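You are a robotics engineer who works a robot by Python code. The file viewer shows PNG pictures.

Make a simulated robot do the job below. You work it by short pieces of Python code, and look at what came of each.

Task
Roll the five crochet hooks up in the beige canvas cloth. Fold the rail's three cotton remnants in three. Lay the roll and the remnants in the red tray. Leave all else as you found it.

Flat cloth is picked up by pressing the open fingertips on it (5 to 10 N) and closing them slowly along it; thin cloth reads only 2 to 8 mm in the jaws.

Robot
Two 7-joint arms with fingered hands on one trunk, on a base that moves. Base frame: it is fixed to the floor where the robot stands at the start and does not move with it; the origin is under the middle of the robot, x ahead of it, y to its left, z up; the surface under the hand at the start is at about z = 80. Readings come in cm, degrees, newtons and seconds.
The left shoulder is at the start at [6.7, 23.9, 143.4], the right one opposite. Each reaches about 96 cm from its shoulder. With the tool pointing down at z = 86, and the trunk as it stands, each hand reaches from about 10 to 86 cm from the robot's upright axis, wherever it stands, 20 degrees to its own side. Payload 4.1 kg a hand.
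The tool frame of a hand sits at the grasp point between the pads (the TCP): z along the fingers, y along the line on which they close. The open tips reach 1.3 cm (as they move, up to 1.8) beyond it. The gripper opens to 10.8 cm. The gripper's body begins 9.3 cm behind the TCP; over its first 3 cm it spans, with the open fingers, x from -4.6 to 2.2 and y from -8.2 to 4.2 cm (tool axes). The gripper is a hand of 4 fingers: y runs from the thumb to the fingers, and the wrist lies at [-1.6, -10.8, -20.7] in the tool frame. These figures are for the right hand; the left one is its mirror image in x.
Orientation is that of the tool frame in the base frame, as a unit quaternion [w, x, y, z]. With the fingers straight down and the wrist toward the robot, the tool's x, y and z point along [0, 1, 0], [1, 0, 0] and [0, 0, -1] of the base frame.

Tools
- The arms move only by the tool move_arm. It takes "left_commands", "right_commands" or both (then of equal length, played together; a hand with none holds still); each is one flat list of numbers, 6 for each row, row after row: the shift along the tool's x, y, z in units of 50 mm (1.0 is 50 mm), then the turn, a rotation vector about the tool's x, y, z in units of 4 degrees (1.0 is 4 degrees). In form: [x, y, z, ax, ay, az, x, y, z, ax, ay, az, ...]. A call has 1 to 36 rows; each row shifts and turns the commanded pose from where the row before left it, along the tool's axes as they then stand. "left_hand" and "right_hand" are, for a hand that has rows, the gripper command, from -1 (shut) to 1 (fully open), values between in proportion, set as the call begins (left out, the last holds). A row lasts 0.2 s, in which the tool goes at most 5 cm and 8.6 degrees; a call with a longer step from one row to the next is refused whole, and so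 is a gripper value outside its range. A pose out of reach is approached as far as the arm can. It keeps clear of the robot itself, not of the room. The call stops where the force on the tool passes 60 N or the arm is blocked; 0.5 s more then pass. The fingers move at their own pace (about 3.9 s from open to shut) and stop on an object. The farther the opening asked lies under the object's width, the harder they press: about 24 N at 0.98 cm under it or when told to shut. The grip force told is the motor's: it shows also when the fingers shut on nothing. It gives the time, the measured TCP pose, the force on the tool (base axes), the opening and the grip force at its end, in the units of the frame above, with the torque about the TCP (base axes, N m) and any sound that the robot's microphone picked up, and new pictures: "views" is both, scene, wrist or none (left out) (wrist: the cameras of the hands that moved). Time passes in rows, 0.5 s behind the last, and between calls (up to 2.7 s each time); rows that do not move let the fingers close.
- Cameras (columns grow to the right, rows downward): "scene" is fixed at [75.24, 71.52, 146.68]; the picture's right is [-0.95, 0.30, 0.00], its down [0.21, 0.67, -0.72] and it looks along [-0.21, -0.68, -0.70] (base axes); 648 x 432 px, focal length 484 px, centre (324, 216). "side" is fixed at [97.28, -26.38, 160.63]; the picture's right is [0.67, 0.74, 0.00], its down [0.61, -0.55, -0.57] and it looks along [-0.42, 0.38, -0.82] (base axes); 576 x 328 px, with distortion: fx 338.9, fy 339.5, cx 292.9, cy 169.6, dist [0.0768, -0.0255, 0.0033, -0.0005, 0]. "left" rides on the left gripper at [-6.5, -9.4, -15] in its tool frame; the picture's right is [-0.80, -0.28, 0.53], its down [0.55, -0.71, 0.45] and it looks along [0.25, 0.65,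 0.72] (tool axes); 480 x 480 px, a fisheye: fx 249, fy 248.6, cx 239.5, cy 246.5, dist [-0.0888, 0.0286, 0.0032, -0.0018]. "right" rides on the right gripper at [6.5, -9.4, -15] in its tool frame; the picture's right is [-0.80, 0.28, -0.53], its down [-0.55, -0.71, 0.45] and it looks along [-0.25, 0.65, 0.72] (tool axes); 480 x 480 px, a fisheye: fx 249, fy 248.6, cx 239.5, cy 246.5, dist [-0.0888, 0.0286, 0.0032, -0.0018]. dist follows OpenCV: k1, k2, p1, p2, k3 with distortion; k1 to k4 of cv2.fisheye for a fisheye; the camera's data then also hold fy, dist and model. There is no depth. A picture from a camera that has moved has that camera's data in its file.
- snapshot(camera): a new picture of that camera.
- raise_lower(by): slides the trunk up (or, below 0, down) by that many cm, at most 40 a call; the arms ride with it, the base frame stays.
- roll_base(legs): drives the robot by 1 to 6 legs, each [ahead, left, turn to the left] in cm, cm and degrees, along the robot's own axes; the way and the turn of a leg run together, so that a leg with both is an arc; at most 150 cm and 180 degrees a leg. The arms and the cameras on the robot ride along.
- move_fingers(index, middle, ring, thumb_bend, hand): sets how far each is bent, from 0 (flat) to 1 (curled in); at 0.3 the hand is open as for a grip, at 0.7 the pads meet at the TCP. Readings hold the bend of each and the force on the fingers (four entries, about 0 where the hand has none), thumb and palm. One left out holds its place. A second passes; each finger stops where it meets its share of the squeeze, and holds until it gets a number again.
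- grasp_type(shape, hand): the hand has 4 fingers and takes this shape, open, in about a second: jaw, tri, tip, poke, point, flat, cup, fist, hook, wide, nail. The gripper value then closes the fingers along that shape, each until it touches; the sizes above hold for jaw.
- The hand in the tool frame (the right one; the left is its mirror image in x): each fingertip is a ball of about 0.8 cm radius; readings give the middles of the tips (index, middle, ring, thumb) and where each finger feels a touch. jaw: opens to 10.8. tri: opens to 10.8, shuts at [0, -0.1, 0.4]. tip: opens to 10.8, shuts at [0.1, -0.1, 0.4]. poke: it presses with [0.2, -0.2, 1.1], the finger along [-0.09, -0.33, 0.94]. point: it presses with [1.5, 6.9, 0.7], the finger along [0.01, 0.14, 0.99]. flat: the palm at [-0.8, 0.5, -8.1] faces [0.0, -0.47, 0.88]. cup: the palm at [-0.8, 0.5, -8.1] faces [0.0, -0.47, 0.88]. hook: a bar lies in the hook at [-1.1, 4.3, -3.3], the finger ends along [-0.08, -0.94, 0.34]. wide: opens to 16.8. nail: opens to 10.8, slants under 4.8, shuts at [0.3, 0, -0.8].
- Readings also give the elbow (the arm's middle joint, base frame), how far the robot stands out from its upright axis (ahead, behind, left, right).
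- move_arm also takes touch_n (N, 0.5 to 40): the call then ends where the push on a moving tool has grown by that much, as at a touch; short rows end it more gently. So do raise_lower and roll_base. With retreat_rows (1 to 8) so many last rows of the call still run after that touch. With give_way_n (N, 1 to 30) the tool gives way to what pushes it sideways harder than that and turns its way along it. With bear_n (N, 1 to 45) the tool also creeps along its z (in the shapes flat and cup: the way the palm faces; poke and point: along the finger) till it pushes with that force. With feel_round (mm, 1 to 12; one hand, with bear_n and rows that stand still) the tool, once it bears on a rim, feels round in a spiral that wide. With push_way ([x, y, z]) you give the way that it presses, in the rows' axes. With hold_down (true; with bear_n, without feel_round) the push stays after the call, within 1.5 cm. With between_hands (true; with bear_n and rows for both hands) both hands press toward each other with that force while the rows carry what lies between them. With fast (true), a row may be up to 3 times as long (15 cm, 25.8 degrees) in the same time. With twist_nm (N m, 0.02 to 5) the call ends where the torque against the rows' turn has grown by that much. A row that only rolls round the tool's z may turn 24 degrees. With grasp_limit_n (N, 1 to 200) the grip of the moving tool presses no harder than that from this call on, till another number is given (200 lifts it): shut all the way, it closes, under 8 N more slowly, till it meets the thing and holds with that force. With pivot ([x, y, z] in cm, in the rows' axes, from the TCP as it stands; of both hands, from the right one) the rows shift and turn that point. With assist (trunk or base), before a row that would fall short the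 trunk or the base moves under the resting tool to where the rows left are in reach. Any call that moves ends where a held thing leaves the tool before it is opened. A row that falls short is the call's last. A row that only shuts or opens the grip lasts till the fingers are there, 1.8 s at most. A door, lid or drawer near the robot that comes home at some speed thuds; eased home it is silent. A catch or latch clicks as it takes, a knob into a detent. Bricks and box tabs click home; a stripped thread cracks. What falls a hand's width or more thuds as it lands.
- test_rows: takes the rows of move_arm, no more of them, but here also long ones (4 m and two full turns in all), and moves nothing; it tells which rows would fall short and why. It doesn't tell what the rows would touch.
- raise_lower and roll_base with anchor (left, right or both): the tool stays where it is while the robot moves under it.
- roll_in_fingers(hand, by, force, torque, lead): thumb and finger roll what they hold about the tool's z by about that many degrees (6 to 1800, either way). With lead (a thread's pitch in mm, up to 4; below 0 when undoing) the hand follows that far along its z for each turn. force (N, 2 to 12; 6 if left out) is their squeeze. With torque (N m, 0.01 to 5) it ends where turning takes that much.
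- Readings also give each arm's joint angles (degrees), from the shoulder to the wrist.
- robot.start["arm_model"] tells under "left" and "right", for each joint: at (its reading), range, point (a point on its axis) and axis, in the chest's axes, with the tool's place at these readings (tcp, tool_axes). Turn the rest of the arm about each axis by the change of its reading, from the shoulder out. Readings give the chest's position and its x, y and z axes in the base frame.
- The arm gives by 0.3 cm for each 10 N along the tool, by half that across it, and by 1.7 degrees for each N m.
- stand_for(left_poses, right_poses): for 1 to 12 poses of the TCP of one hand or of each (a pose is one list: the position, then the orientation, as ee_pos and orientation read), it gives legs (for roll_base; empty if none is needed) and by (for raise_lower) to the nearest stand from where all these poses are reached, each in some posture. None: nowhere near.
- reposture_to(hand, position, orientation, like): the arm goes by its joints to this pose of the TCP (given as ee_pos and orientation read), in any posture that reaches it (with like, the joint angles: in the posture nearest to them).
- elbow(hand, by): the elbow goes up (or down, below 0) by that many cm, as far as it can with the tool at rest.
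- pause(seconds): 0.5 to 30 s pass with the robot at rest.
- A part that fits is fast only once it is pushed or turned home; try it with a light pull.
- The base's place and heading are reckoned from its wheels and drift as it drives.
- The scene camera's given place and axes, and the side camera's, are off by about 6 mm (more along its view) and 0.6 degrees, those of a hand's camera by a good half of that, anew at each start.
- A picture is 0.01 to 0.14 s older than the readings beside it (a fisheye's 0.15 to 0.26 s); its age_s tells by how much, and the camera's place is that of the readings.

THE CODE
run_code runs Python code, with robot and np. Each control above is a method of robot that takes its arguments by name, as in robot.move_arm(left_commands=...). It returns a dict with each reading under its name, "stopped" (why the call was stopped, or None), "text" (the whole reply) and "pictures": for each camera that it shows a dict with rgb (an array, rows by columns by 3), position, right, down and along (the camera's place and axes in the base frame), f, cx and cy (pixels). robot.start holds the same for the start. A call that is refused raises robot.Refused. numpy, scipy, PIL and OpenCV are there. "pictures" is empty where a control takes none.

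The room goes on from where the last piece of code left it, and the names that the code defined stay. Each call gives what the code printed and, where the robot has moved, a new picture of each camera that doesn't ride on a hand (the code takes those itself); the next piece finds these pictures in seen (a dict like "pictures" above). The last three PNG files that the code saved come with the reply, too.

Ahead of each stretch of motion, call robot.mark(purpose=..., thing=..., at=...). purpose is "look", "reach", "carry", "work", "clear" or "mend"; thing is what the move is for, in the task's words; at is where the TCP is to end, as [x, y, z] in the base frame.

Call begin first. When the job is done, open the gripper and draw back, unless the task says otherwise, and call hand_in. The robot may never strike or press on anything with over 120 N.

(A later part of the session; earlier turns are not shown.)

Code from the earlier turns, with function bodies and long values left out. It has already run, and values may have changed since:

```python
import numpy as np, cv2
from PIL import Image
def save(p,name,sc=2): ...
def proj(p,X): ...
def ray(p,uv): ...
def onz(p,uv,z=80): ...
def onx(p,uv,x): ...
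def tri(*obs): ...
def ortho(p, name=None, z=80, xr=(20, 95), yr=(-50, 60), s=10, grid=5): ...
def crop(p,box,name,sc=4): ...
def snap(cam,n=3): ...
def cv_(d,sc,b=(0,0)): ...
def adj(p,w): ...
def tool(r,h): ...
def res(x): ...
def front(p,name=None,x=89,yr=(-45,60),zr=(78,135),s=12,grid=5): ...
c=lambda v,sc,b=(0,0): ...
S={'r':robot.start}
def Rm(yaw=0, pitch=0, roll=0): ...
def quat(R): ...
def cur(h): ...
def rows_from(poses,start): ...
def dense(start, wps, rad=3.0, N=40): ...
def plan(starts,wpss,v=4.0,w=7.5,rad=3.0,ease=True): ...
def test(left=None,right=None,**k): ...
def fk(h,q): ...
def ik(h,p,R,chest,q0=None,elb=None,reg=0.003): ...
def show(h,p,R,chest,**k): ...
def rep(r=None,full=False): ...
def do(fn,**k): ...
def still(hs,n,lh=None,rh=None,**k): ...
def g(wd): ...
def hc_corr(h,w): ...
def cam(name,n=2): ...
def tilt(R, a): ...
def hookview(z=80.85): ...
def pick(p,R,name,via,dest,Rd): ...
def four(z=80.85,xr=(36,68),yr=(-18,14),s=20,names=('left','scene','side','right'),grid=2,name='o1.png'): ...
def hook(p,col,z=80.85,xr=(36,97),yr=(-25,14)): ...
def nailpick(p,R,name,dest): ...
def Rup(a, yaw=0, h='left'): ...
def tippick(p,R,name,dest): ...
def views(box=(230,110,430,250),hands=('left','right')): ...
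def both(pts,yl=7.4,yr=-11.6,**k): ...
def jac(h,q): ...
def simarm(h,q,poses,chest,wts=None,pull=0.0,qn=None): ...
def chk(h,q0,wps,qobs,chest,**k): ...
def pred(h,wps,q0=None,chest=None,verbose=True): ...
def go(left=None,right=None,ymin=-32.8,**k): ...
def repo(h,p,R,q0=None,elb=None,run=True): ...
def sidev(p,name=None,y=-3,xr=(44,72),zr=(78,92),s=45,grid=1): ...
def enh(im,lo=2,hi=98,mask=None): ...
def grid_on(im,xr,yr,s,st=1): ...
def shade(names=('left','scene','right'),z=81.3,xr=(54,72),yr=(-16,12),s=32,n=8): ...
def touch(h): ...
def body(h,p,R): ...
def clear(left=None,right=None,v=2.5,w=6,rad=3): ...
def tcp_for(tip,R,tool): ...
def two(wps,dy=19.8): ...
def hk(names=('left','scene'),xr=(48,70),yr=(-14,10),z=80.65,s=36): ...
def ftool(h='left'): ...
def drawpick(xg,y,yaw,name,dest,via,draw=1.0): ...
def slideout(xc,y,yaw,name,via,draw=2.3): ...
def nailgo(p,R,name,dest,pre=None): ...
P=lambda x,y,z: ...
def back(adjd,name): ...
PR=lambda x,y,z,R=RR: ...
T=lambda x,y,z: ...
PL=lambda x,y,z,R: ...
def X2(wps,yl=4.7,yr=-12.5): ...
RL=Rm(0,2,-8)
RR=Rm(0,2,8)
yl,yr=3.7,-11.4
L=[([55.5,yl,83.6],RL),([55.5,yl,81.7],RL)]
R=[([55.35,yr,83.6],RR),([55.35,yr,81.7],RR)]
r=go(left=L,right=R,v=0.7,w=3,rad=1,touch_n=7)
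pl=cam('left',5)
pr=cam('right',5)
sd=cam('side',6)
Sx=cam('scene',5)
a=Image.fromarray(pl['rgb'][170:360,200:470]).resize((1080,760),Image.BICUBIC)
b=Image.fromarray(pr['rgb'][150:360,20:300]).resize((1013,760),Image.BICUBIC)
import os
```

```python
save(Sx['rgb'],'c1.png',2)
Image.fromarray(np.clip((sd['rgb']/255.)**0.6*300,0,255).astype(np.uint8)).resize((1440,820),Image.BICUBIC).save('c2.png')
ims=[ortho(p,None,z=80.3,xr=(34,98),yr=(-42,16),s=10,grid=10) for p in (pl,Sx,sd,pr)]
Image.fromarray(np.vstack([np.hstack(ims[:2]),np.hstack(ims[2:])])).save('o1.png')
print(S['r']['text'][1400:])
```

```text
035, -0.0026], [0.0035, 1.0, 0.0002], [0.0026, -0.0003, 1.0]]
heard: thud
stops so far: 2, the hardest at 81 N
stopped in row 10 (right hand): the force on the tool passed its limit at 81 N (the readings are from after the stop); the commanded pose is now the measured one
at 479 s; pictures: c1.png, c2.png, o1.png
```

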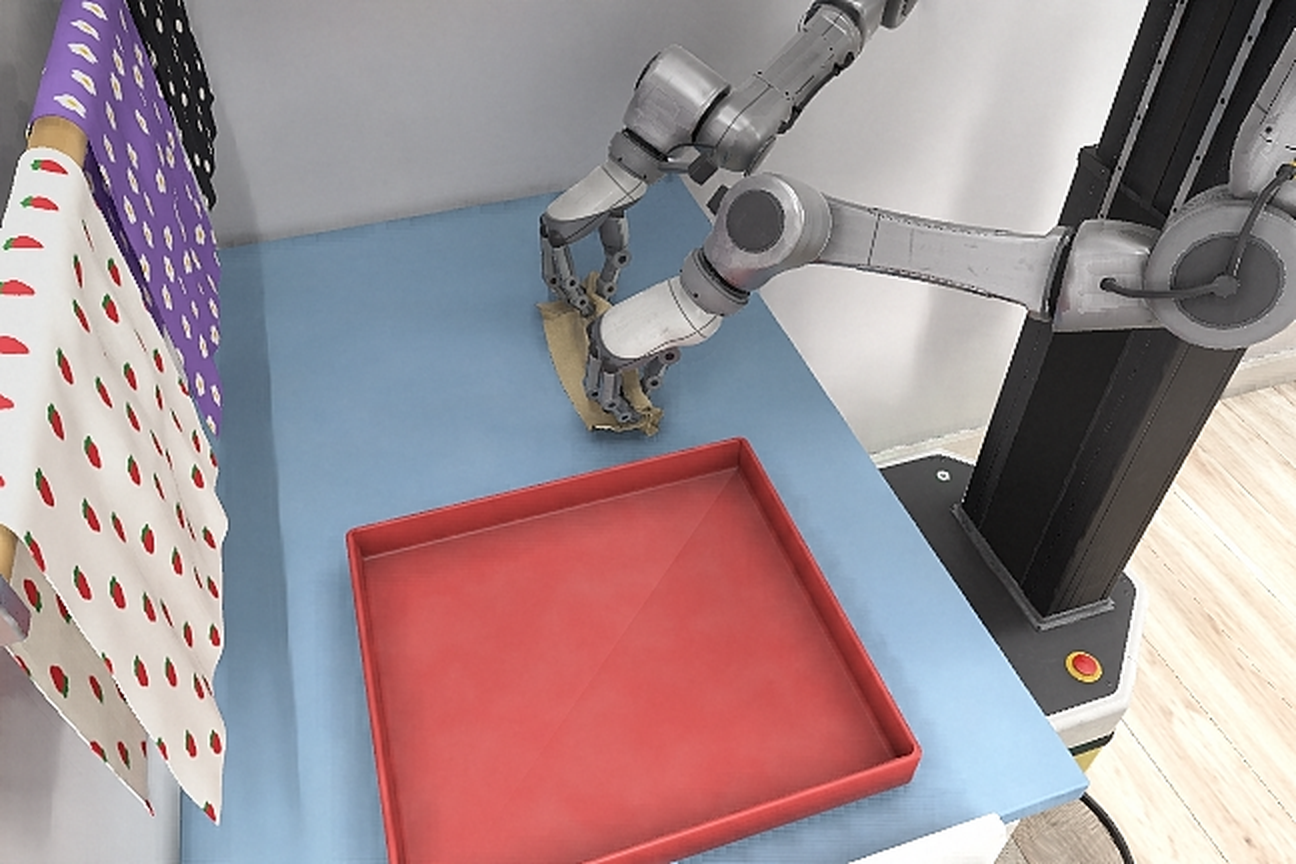

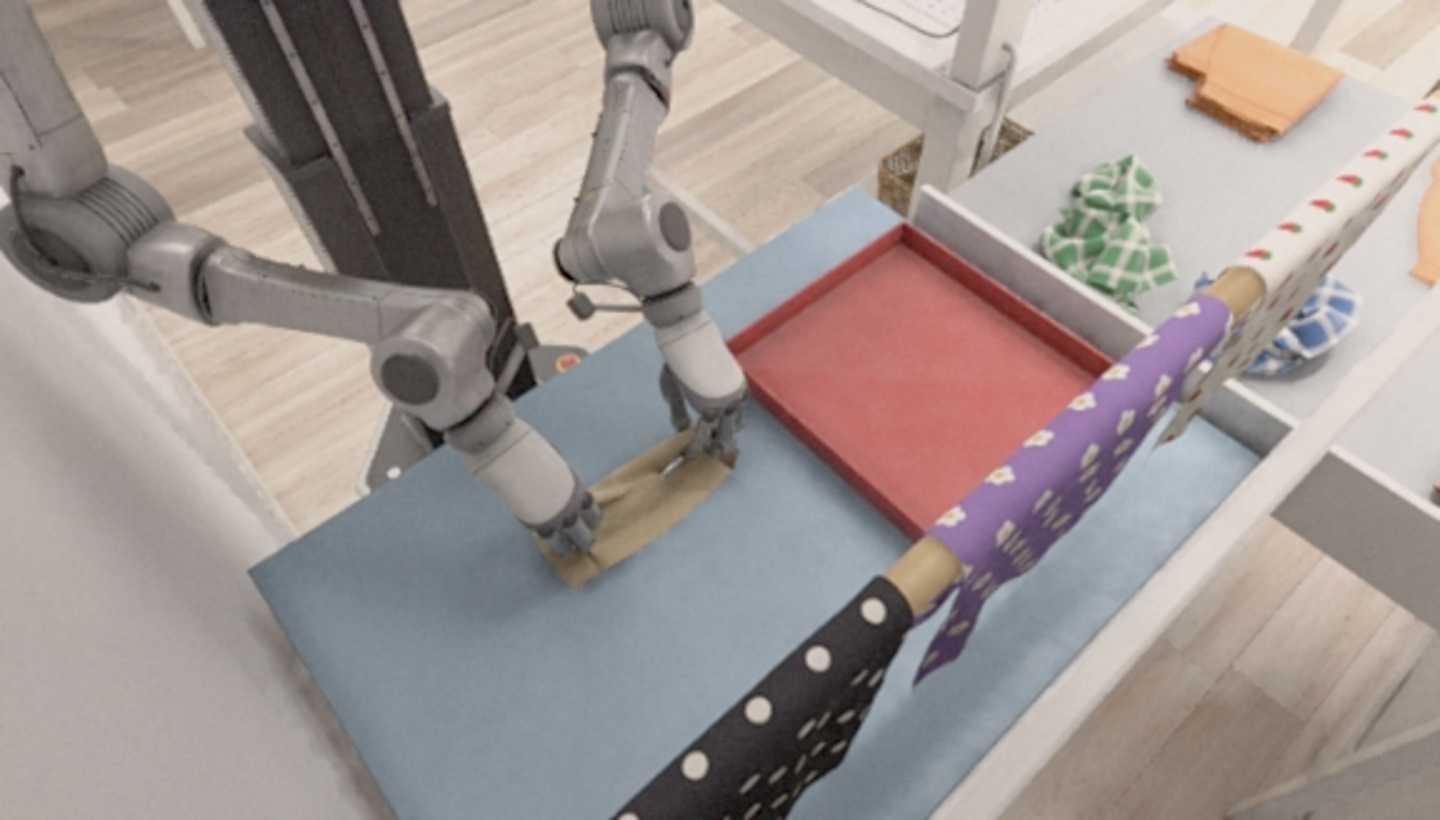

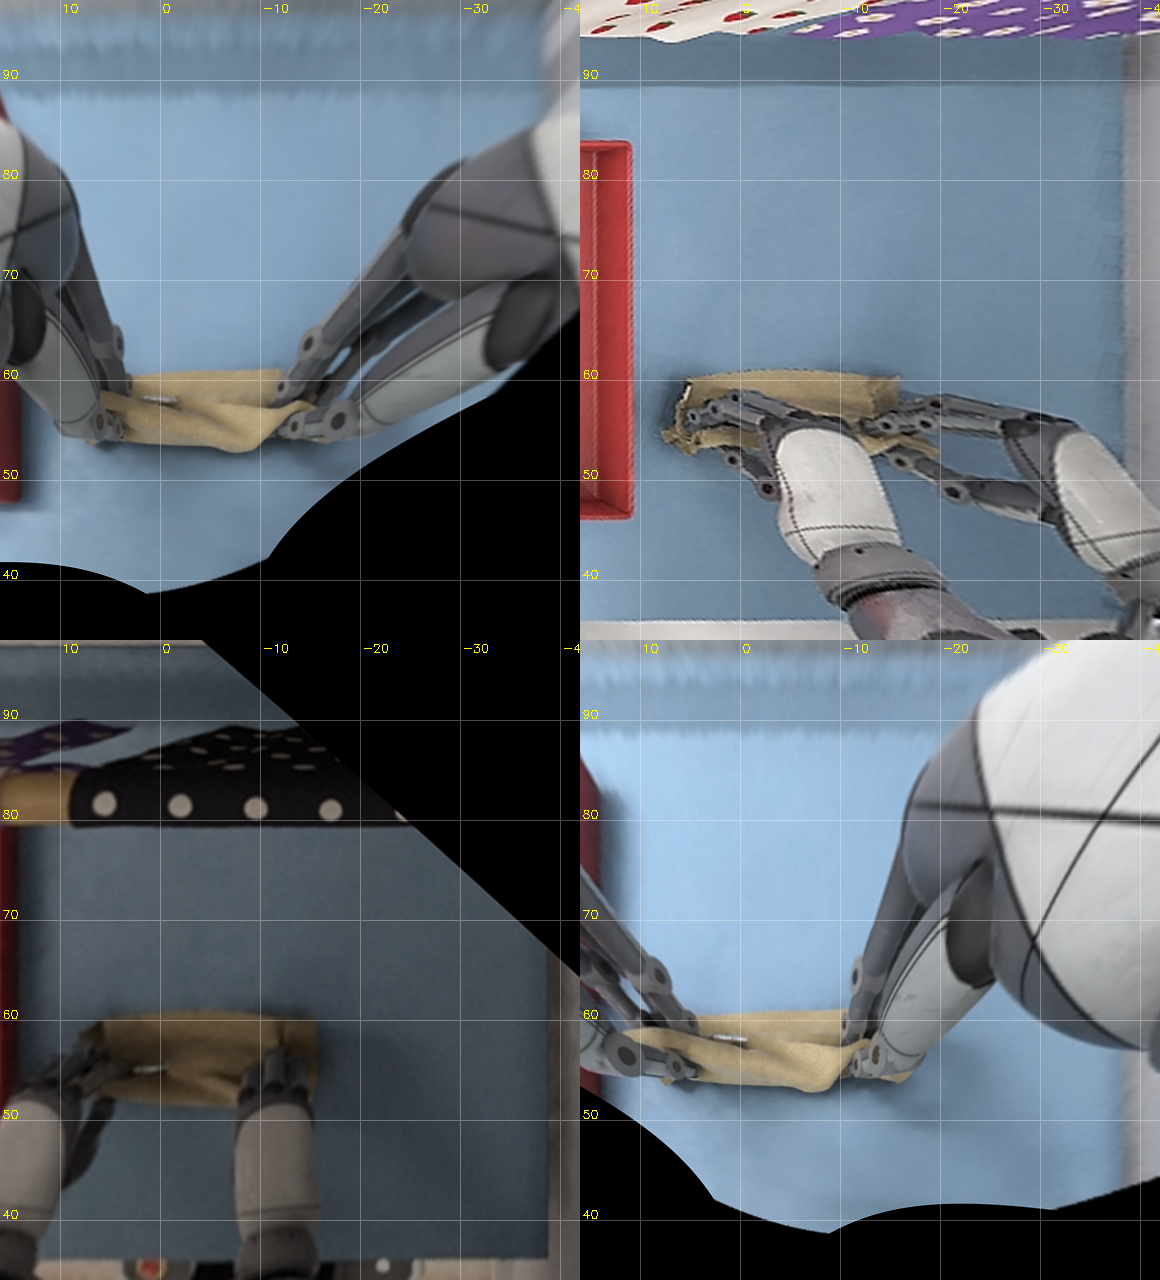

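```python
robot.mark(purpose='mend',thing='roll',at=[55.6,-11.3,83.6])
p,R_=cur('right')
go(right=[(p+[0,0,0.3],R_),(p+[0,0,1.1],R_)],rh=g(4.5),v=0.14,w=2,ease=False,hold=1,touch_n=10)
rep(full=True)
def close(n=4):
    pl=cam('left',n);pr=cam('right',n);sd=cam('side',n);Sx=cam('scene',n)
    a=np.array(Image.fromarray(pl['rgb'][160:370,200:470]).resize((810,630),Image.BICUBIC))
    b=np.array(Image.fromarray(pr['rgb'][150:360,20:290]).resize((810,630),Image.BICUBIC))
    c=np.array(Image.fromarray(np.clip((sd['rgb'][160:244,205:313]/255.)**0.7*330,0,255).astype(np.uint8)).resize((810,630),Image.BICUBIC))
    d=np.array(Image.fromarray(Sx['rgb'][130:228,240:366]).resize((810,630),Image.BICUBIC))
    Image.fromarray(np.vstack([np.hstack([a,b]),np.hstack([c,d])])).save('l.png');return pl,pr,sd,Sx
pl,pr,sd,Sx=close()
```

```text
t 480.7 stopped: None | base [1.98, -0.21, -0.4] chest [2.08, -0.12, 143.35] out [61.0, 29.0, 37.0, 39.0]
  left [55.86  3.79 82.54] F [1.6, 0.8, 3.5] w 0.48 gf 5.0 ff [0.0, 0.0, 0.0, 0.0, 0.0, 0.0] elb [17.8, 29.1, 106.3] q [9.9, 11.9, -48.9, 85.5, -15.2, -53.9, 64.1]
     tips [[56.26, 2.86, 82.19], [56.43, 4.68, 82.0], [55.88, 6.43, 82.22], [54.3, 3.79, 82.13]] tool [[-0.87, 0.38, 0.5], [0.96, 0.55, 0.43], [2.66, 0.01, -0.06], [0.05, -1.58, 0.34]] [0.7, 0.71, 0.72, 0.63]
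  right [ 55.63 -11.27  83.72] F [1.2, -0.2, -0.8] w 4.55 gf 0.2 ff [0.1, 0.1, 0.0, 0.0, 0.1, 0.0] elb [14.0, -31.41, 106.0] q [4.2, 14.1, -38.8, 92.5, -9.9, -52.8, 50.4]
     tips [[58.63, -10.44, 83.61], [58.64, -12.13, 83.35], [58.75, -13.94, 83.43], [52.59, -11.46, 83.24]] tool [[0.79, 2.99, 0.35], [-0.92, 2.99, 0.37], [-2.7, 3.11, 0.04], [-0.24, -3.06, 0.32]] [0.53, 0.53, 0.53, 0.53]
at 481 s; pictures: scene, side, l.png
```

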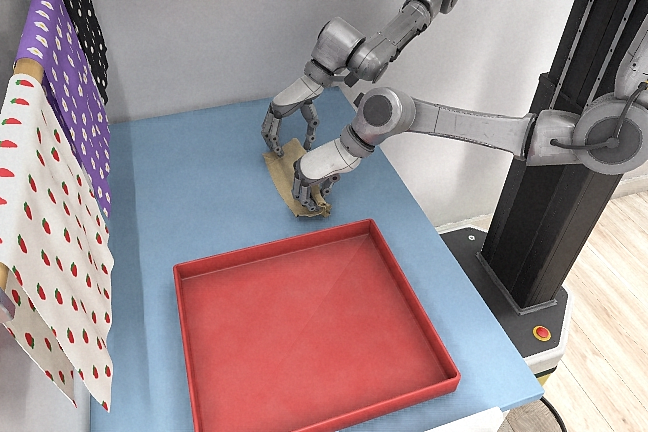

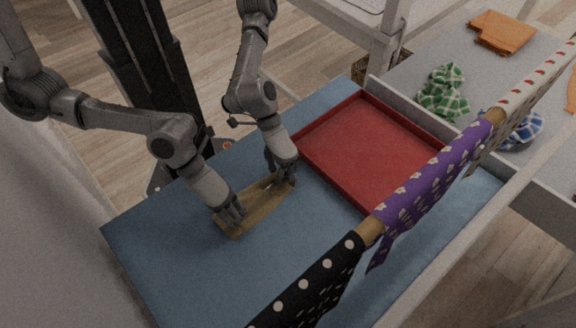

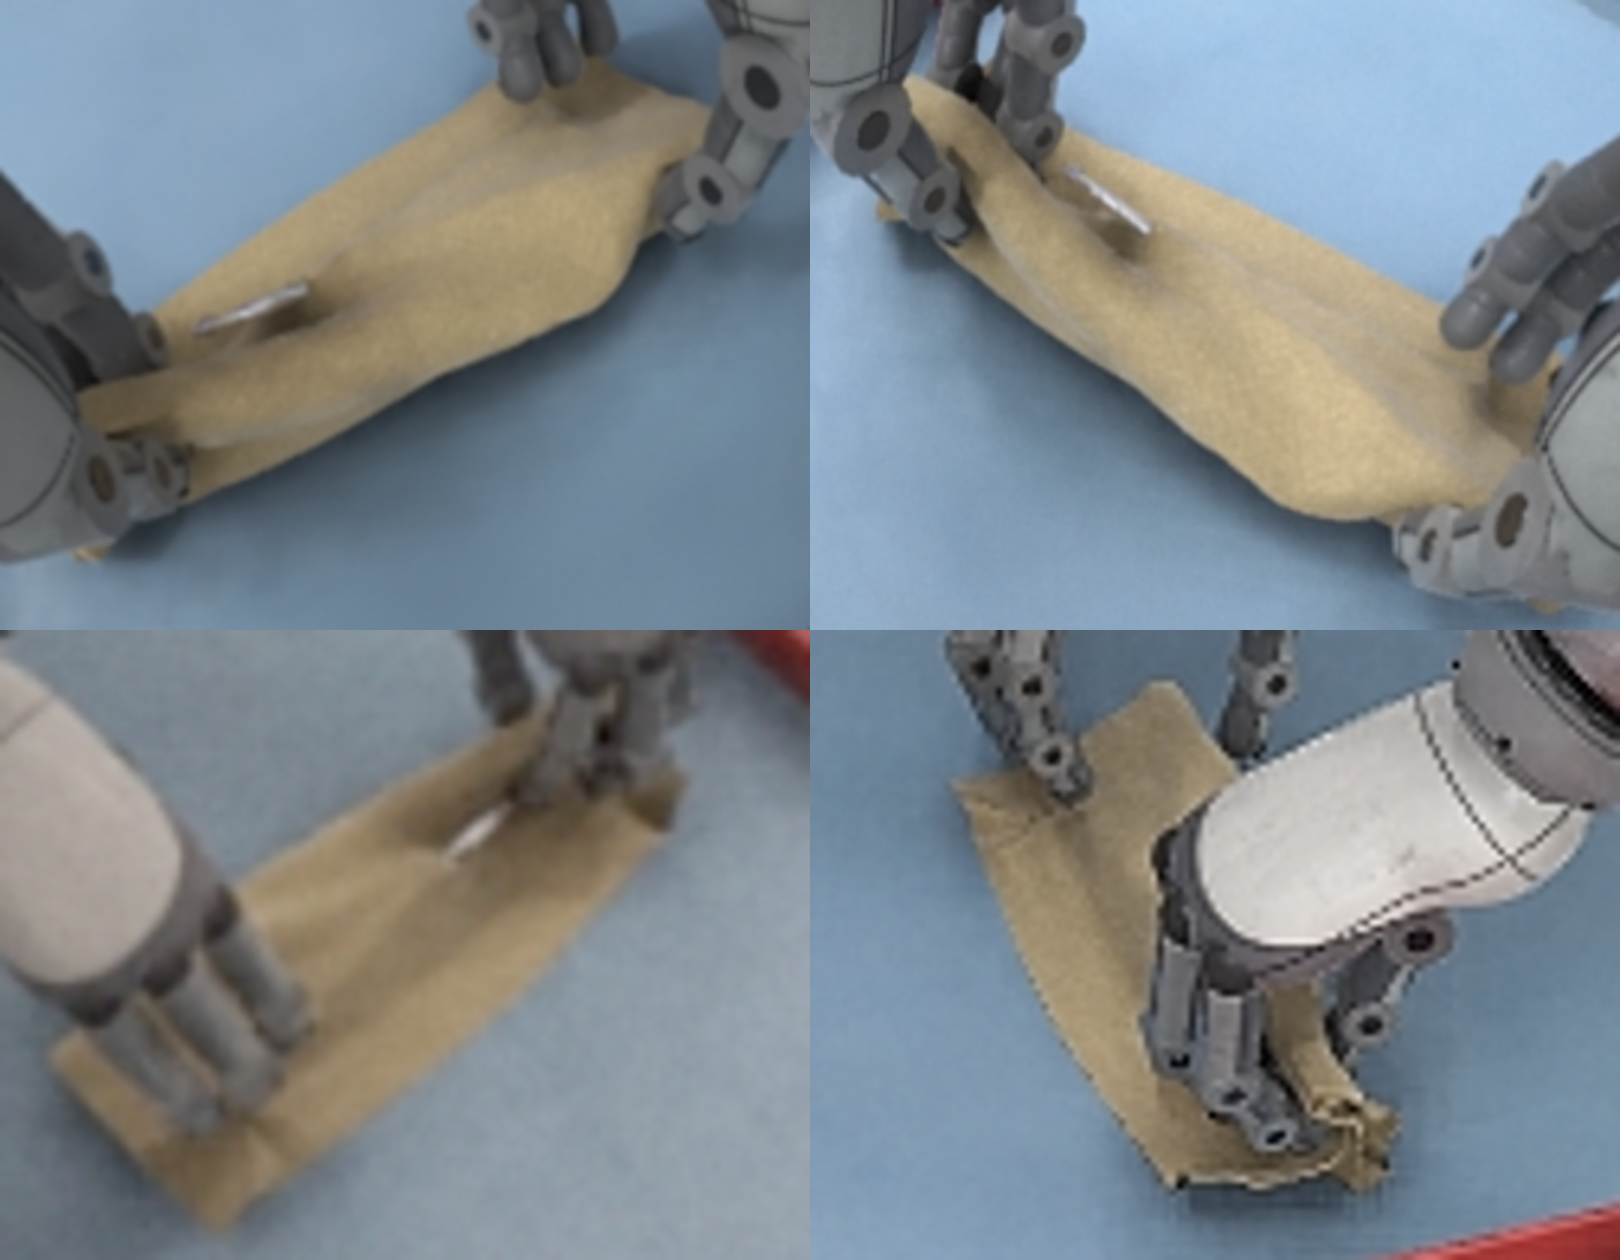

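```python
def lr(a,b): return tri((pl,(200+a[0]/3,160+a[1]/3)),(pr,(20+(b[0]-810)/3,150+b[1]/3)))
print('tip',lr((196,331),(1070,170)),'exit',lr((306,288),(1150,230)))
print('bulge',lr((620,270),(1310,510)))
crop(pl,(250,235,330,300),'c1.png',12);crop(pr,(85,185,165,250),'c2.png',12)
```

```text
tip (array([56.8 ,  1.38, 83.25]), [0.02, 0.02]) exit (array([56.59, -1.6 , 82.99]), [0.03, 0.03])
bulge (array([52.  , -8.54, 83.29]), [0.12, 0.12])
at 481 s; pictures: c1.png, c2.png
```

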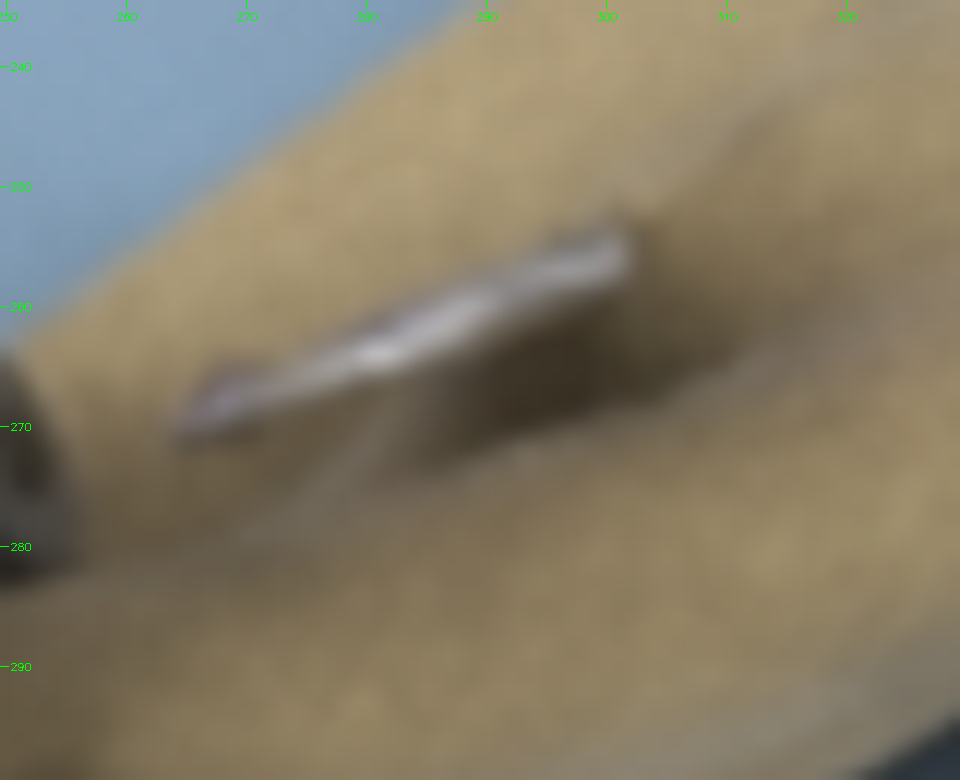

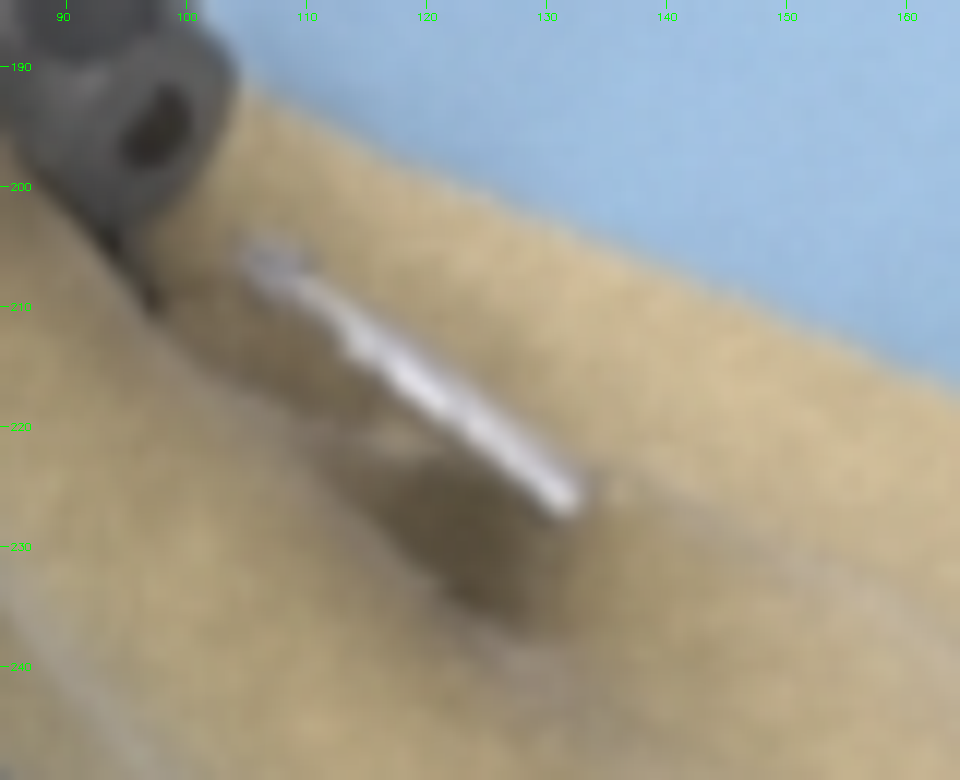

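```python
robot.mark(purpose='mend',thing='roll',at=[55.8,4.6,86.3])
p,R_=cur('left')
go(left=[(p+[0,0.1,0.3],R_),(p+[0,0.3,1.0],R_)],lh=g(4.5),v=0.15,w=2,ease=False,touch_n=10)
go(left=[(p+[0,0.9,3.8],R_)],v=1.0,w=2)
rep(full=True)
pl,pr,sd,Sx=close()
```

```text
t 483.5 stopped: None | base [1.98, -0.21, -0.4] chest [2.12, -0.11, 143.35] out [61.0, 29.0, 38.0, 39.0]
  left [55.84  4.59 86.35] F [0.3, 0.2, -2.0] w 4.51 gf 0.0 ff [0.1, 0.1, 0.0, 0.0, 0.0, 0.0] elb [17.8, 30.3, 106.5] q [9.8, 13.6, -48.0, 93.4, -13.0, -60.1, 61.1]
     tips [[58.89, 3.63, 86.15], [58.84, 5.55, 85.88], [59.0, 7.37, 85.95], [52.76, 4.89, 85.86]] tool [[-0.91, 3.04, 0.46], [1.03, 2.98, 0.46], [2.82, 3.14, 0.15], [0.35, -3.1, 0.31]] [0.53, 0.53, 0.53, 0.53]
  right [ 55.63 -11.26  83.7 ] F [1.2, -0.1, -0.8] w 4.55 gf 0.0 ff [0.1, 0.0, 0.1, 0.0, 0.0, 0.0] elb [14.0, -31.41, 106.0] q [4.1, 14.1, -38.9, 92.5, -9.9, -52.8, 50.5]
     tips [[58.63, -10.43, 83.59], [58.64, -12.12, 83.33], [58.75, -13.93, 83.41], [52.59, -11.45, 83.22]] tool [[0.79, 2.99, 0.35], [-0.92, 2.99, 0.37], [-2.7, 3.11, 0.04], [-0.24, -3.06, 0.32]] [0.53, 0.53, 0.53, 0.53]
at 484 s; pictures: scene, side, l.png
```

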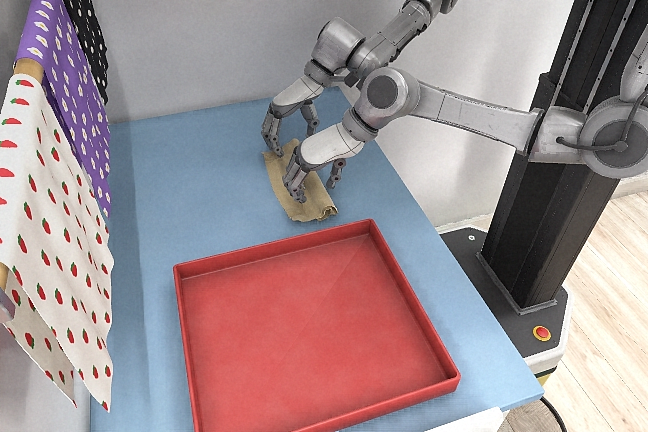

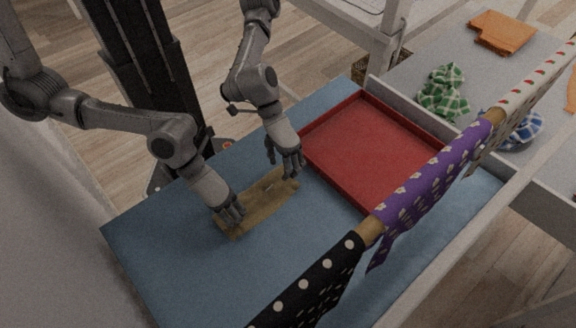

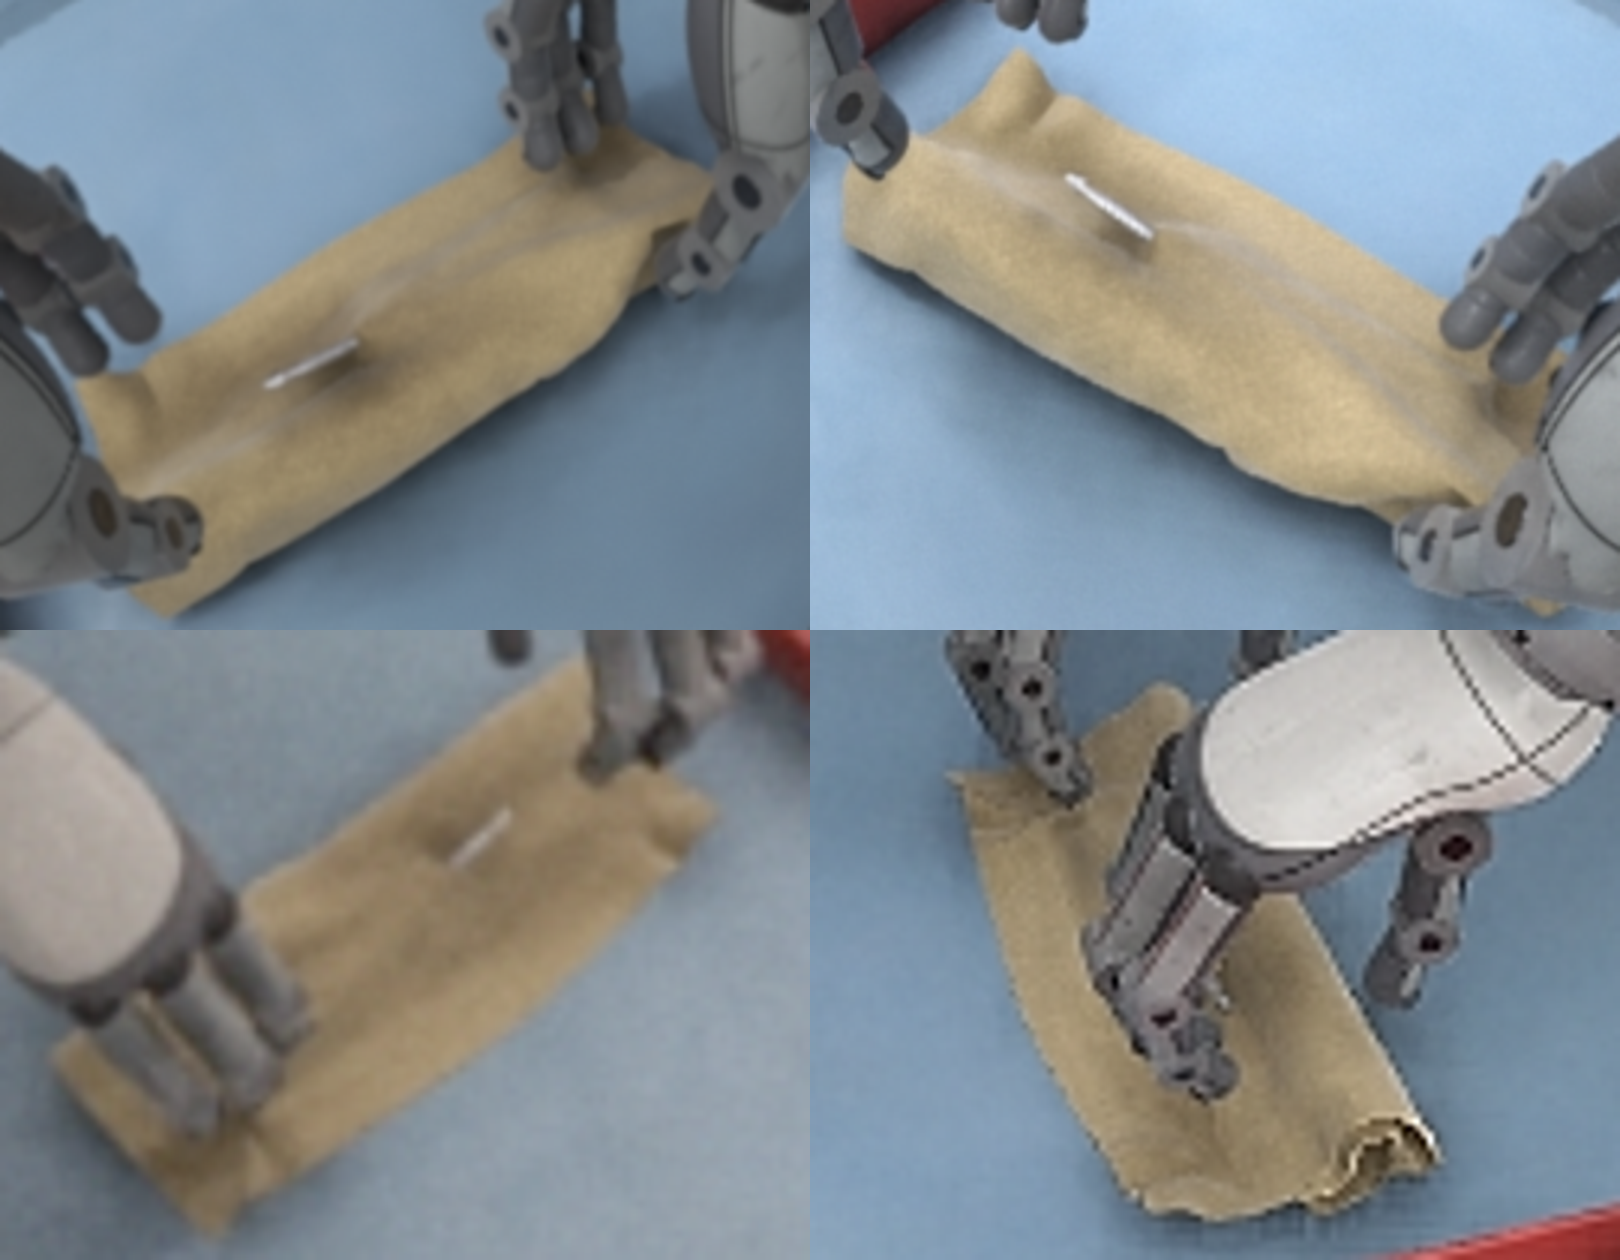

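```python
tipP,e1=lr((265,386),(1068,177));exP,e2=lr((358,343),(1152,236))
print(tipP,e1,exP,e2,(exP-tipP)/np.linalg.norm(exP-tipP))
print('side check',proj(sd,tipP),(205+509/7.5,160+(812-630)/7.5))
crop(Sx,(280,190,345,230),'c1.png',16)
ims=[ortho(p,None,z=82,xr=(48,66),yr=(-19,11),s=25,grid=2) for p in (pl,Sx,sd,pr)]
Image.fromarray(np.vstack([np.hstack(ims[:2]),np.hstack(ims[2:])])).save('o1.png')
```

```text
[56.85  1.51 82.78] [0.02, 0.02] [56.75 -1.6  82.55] [0.05, 0.05] [-0.03205029 -0.99676415 -0.07371568]
side check [272.8270566  184.30636844] (272.8666666666667, 184.26666666666665)
at 484 s; pictures: c1.png, o1.png
```

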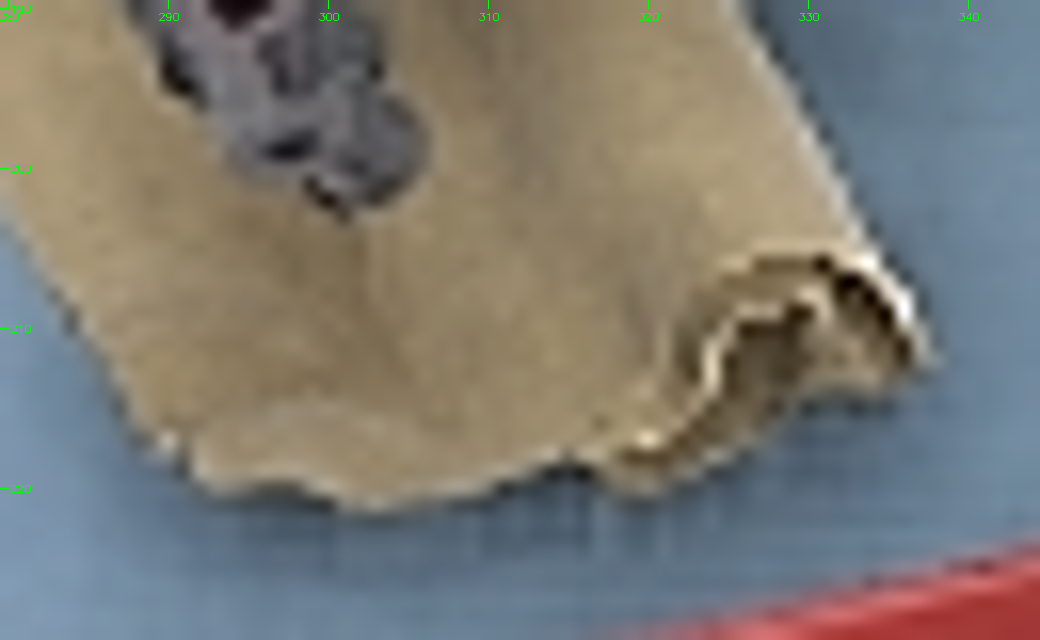

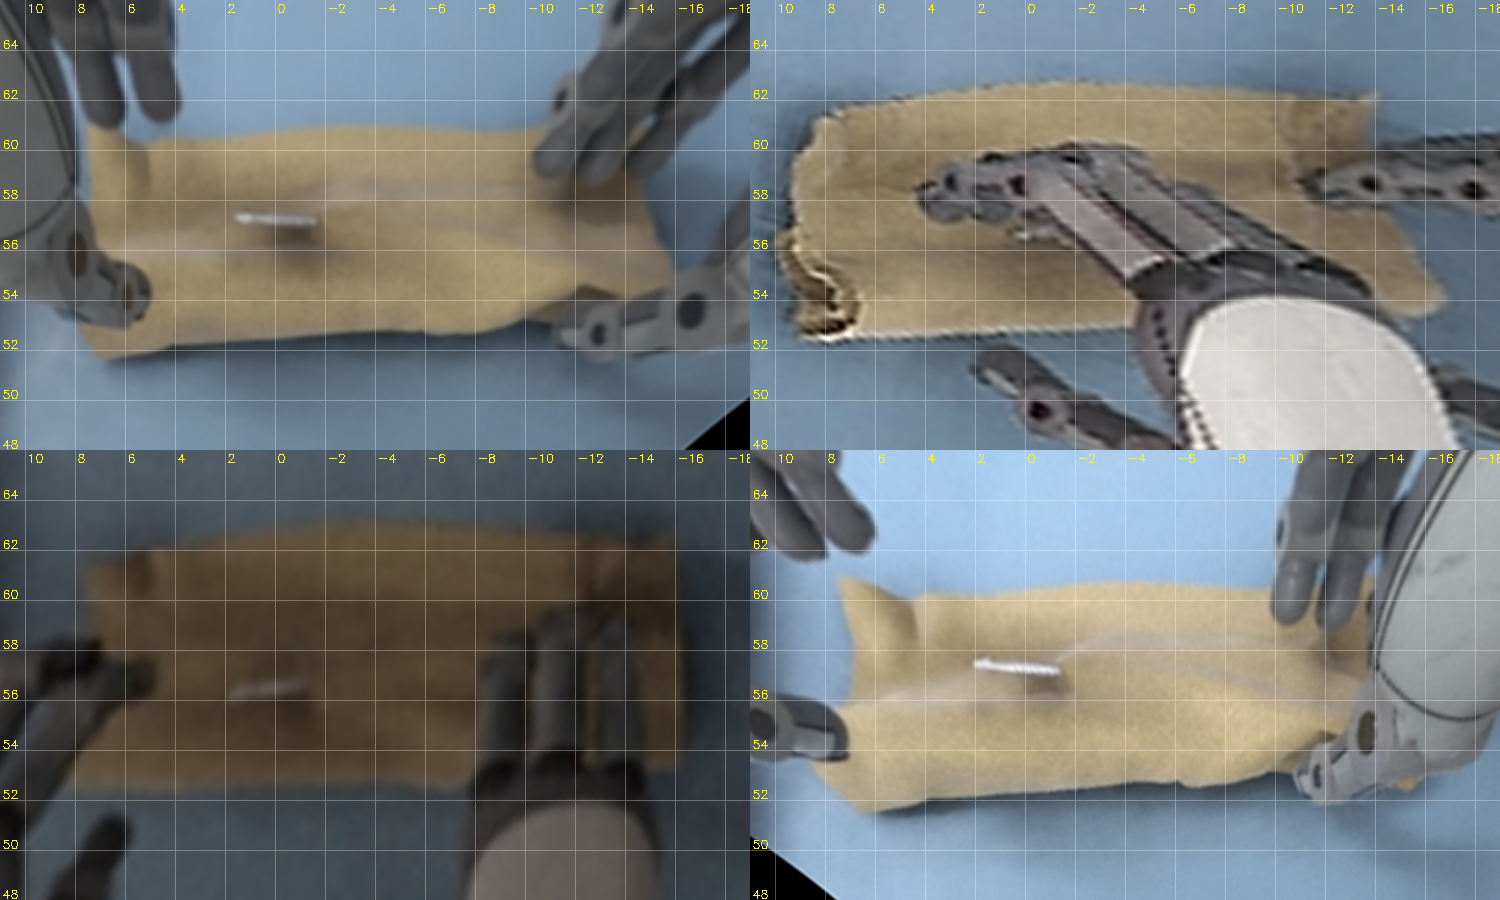

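```python
robot.mark(purpose='mend',thing='crochet hook',at=[56.9,3.6,84.5])
do('grasp_type',shape='poke',hand='left')
RK=Rm(-20,0,-18);RR=Rm(0,-3,8)
ti=np.array(S['r']['left_fingertips'][0]);print(S['r']['left_fingertips'])
Lw=[(tcp_for([56.9,3.9,85.5],RK,ti),RK),(tcp_for([56.9,3.4,84.2],RK,ti),RK)]
Rw=[([55.5,-11.4,83.8],RR),([55.5,-11.4,83.4],RR)]
clear(Lw,Rw)
go(left=Lw,right=Rw,rh=g(7.2),v=0.8,w=5,rad=1)
go(right=[([55.5,-11.4,81.7],RR)],v=0.6,touch_n=6)
still(['right'],3,bear_n=5,hold_down=True)
rep(full=True);touch('right')
pl,pr,sd,Sx=close()
```

```text
[[-0.24, 0.44, 0.5], [1.04, -0.28, -4.63], [2.67, -0.87, -5.28], [-0.61, 0.09, -4.26]]
clear [3.  4.3 5.6 6.8 8.  7.7]
   > right_touch: [-, [-1.34, 4.29, 1.23], -, -]
t 489.9 stopped: None | base [1.98, -0.21, -0.4] chest [2.11, -0.06, 143.36] out [62.0, 29.0, 45.0, 39.0]
  left [56.63  3.94 84.56] F [3.5, 0.5, 0.0] w 0.0 gf 0.1 ff [0.0, 0.0, 0.0, 0.0, 0.1, 0.0] elb [23.2, 36.4, 109.9] q [18.0, 24.2, -53.3, 90.9, 18.2, -42.7, 45.0]
     tips [[56.65, 3.46, 84.3], [57.12, 6.47, 89.11], [57.42, 8.44, 89.45], [56.43, 4.83, 88.93]] tool [[-0.34, 0.18, 0.38], [1.0, -0.4, -5.12], [2.75, -0.78, -6.05], [-0.63, -0.5, -4.39]] [0.71, 0.93, 0.95, 1.0]
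  right [ 55.58 -11.35  81.7 ] F [0.8, -1.8, 5.1] w 7.13 gf 0.0 ff [0.1, 1.9, 0.0, 0.0, 0.0, 0.1] elb [15.7, -31.3, 106.3] q [6.5, 14.0, -38.9, 89.1, -4.1, -54.7, 48.5]
     tips [[59.95, -10.45, 81.18], [59.86, -12.26, 80.97], [59.99, -14.06, 81.14], [51.17, -11.84, 81.49]] tool [[0.82, 4.4, 0.43], [-1.0, 4.3, 0.39], [-2.76, 4.41, -0.04], [-0.52, -4.4, 0.35]] [0.43, 0.44, 0.43, 0.43]
right touch [('mid', [59.81, -12.48, 80.09])] [0.1, 1.9, 0.0, 0.0, 0.0, 0.1]
at 490 s; pictures: scene, side, l.png
```

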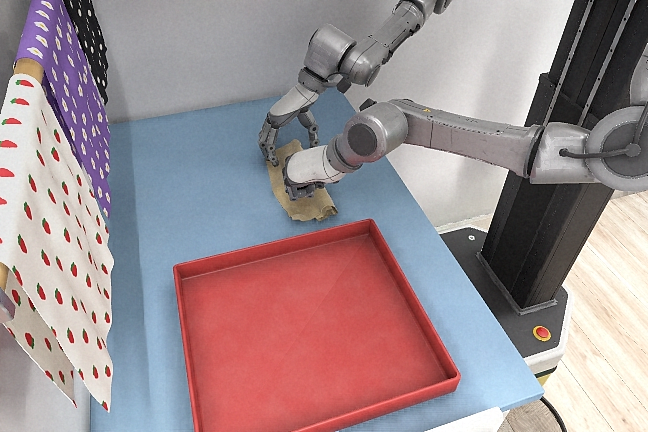

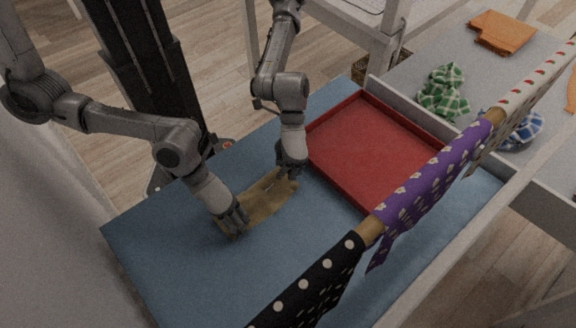

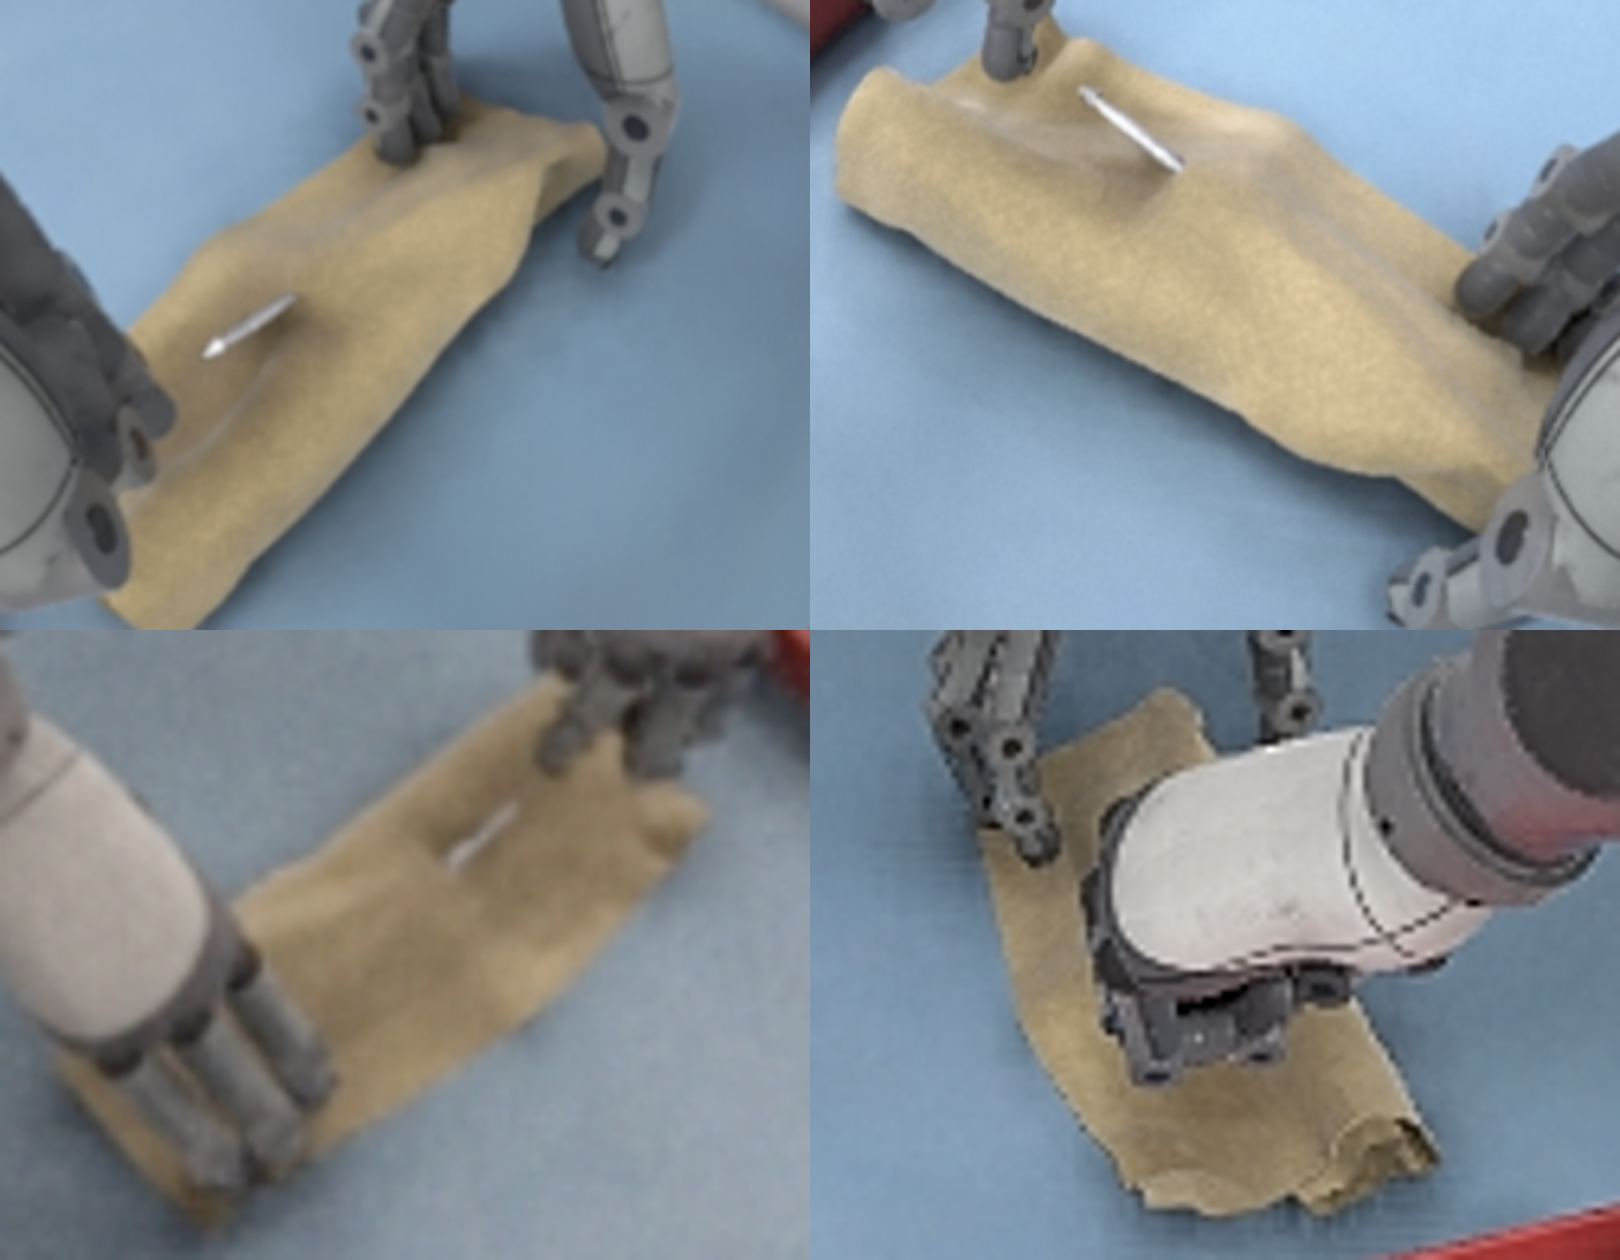

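```python
tipP,e1=lr((205,356),(1080,90));exP,e2=lr((296,298),(1181,167))
print(tipP,e1,exP,e2,(exP-tipP)/np.linalg.norm(exP-tipP))
print('side check',proj(sd,tipP),(205+516/7.5,160+(803-630)/7.5))
ip=cur('left')[0]+cur('left')[1].apply(S['r']['left_fingertips'][0]);print('index',ip,'in right cam',(proj(pr,ip)-[20,150])*3+[810,0])
pl2=cam('left',4);pr2=cam('right',4)
print(np.abs(pr2['rgb'].astype(int)-pr['rgb'])[170:215,100:150].mean())
crop(pr2,(60,150,170,230),'c2.png',10)
```

```text
[57.08  1.35 83.84] [0.01, 0.01] [57.   -2.02 83.18] [0.07, 0.07] [-0.02328999 -0.98109066 -0.19214238]
side check [272.70709326 183.08016005] (273.8, 183.06666666666666)
index [56.65035176  3.46376848 84.30467795] in right cam [1012.55999647   54.1074688 ]
5.382962962962963
at 490 s; pictures: c2.png
```

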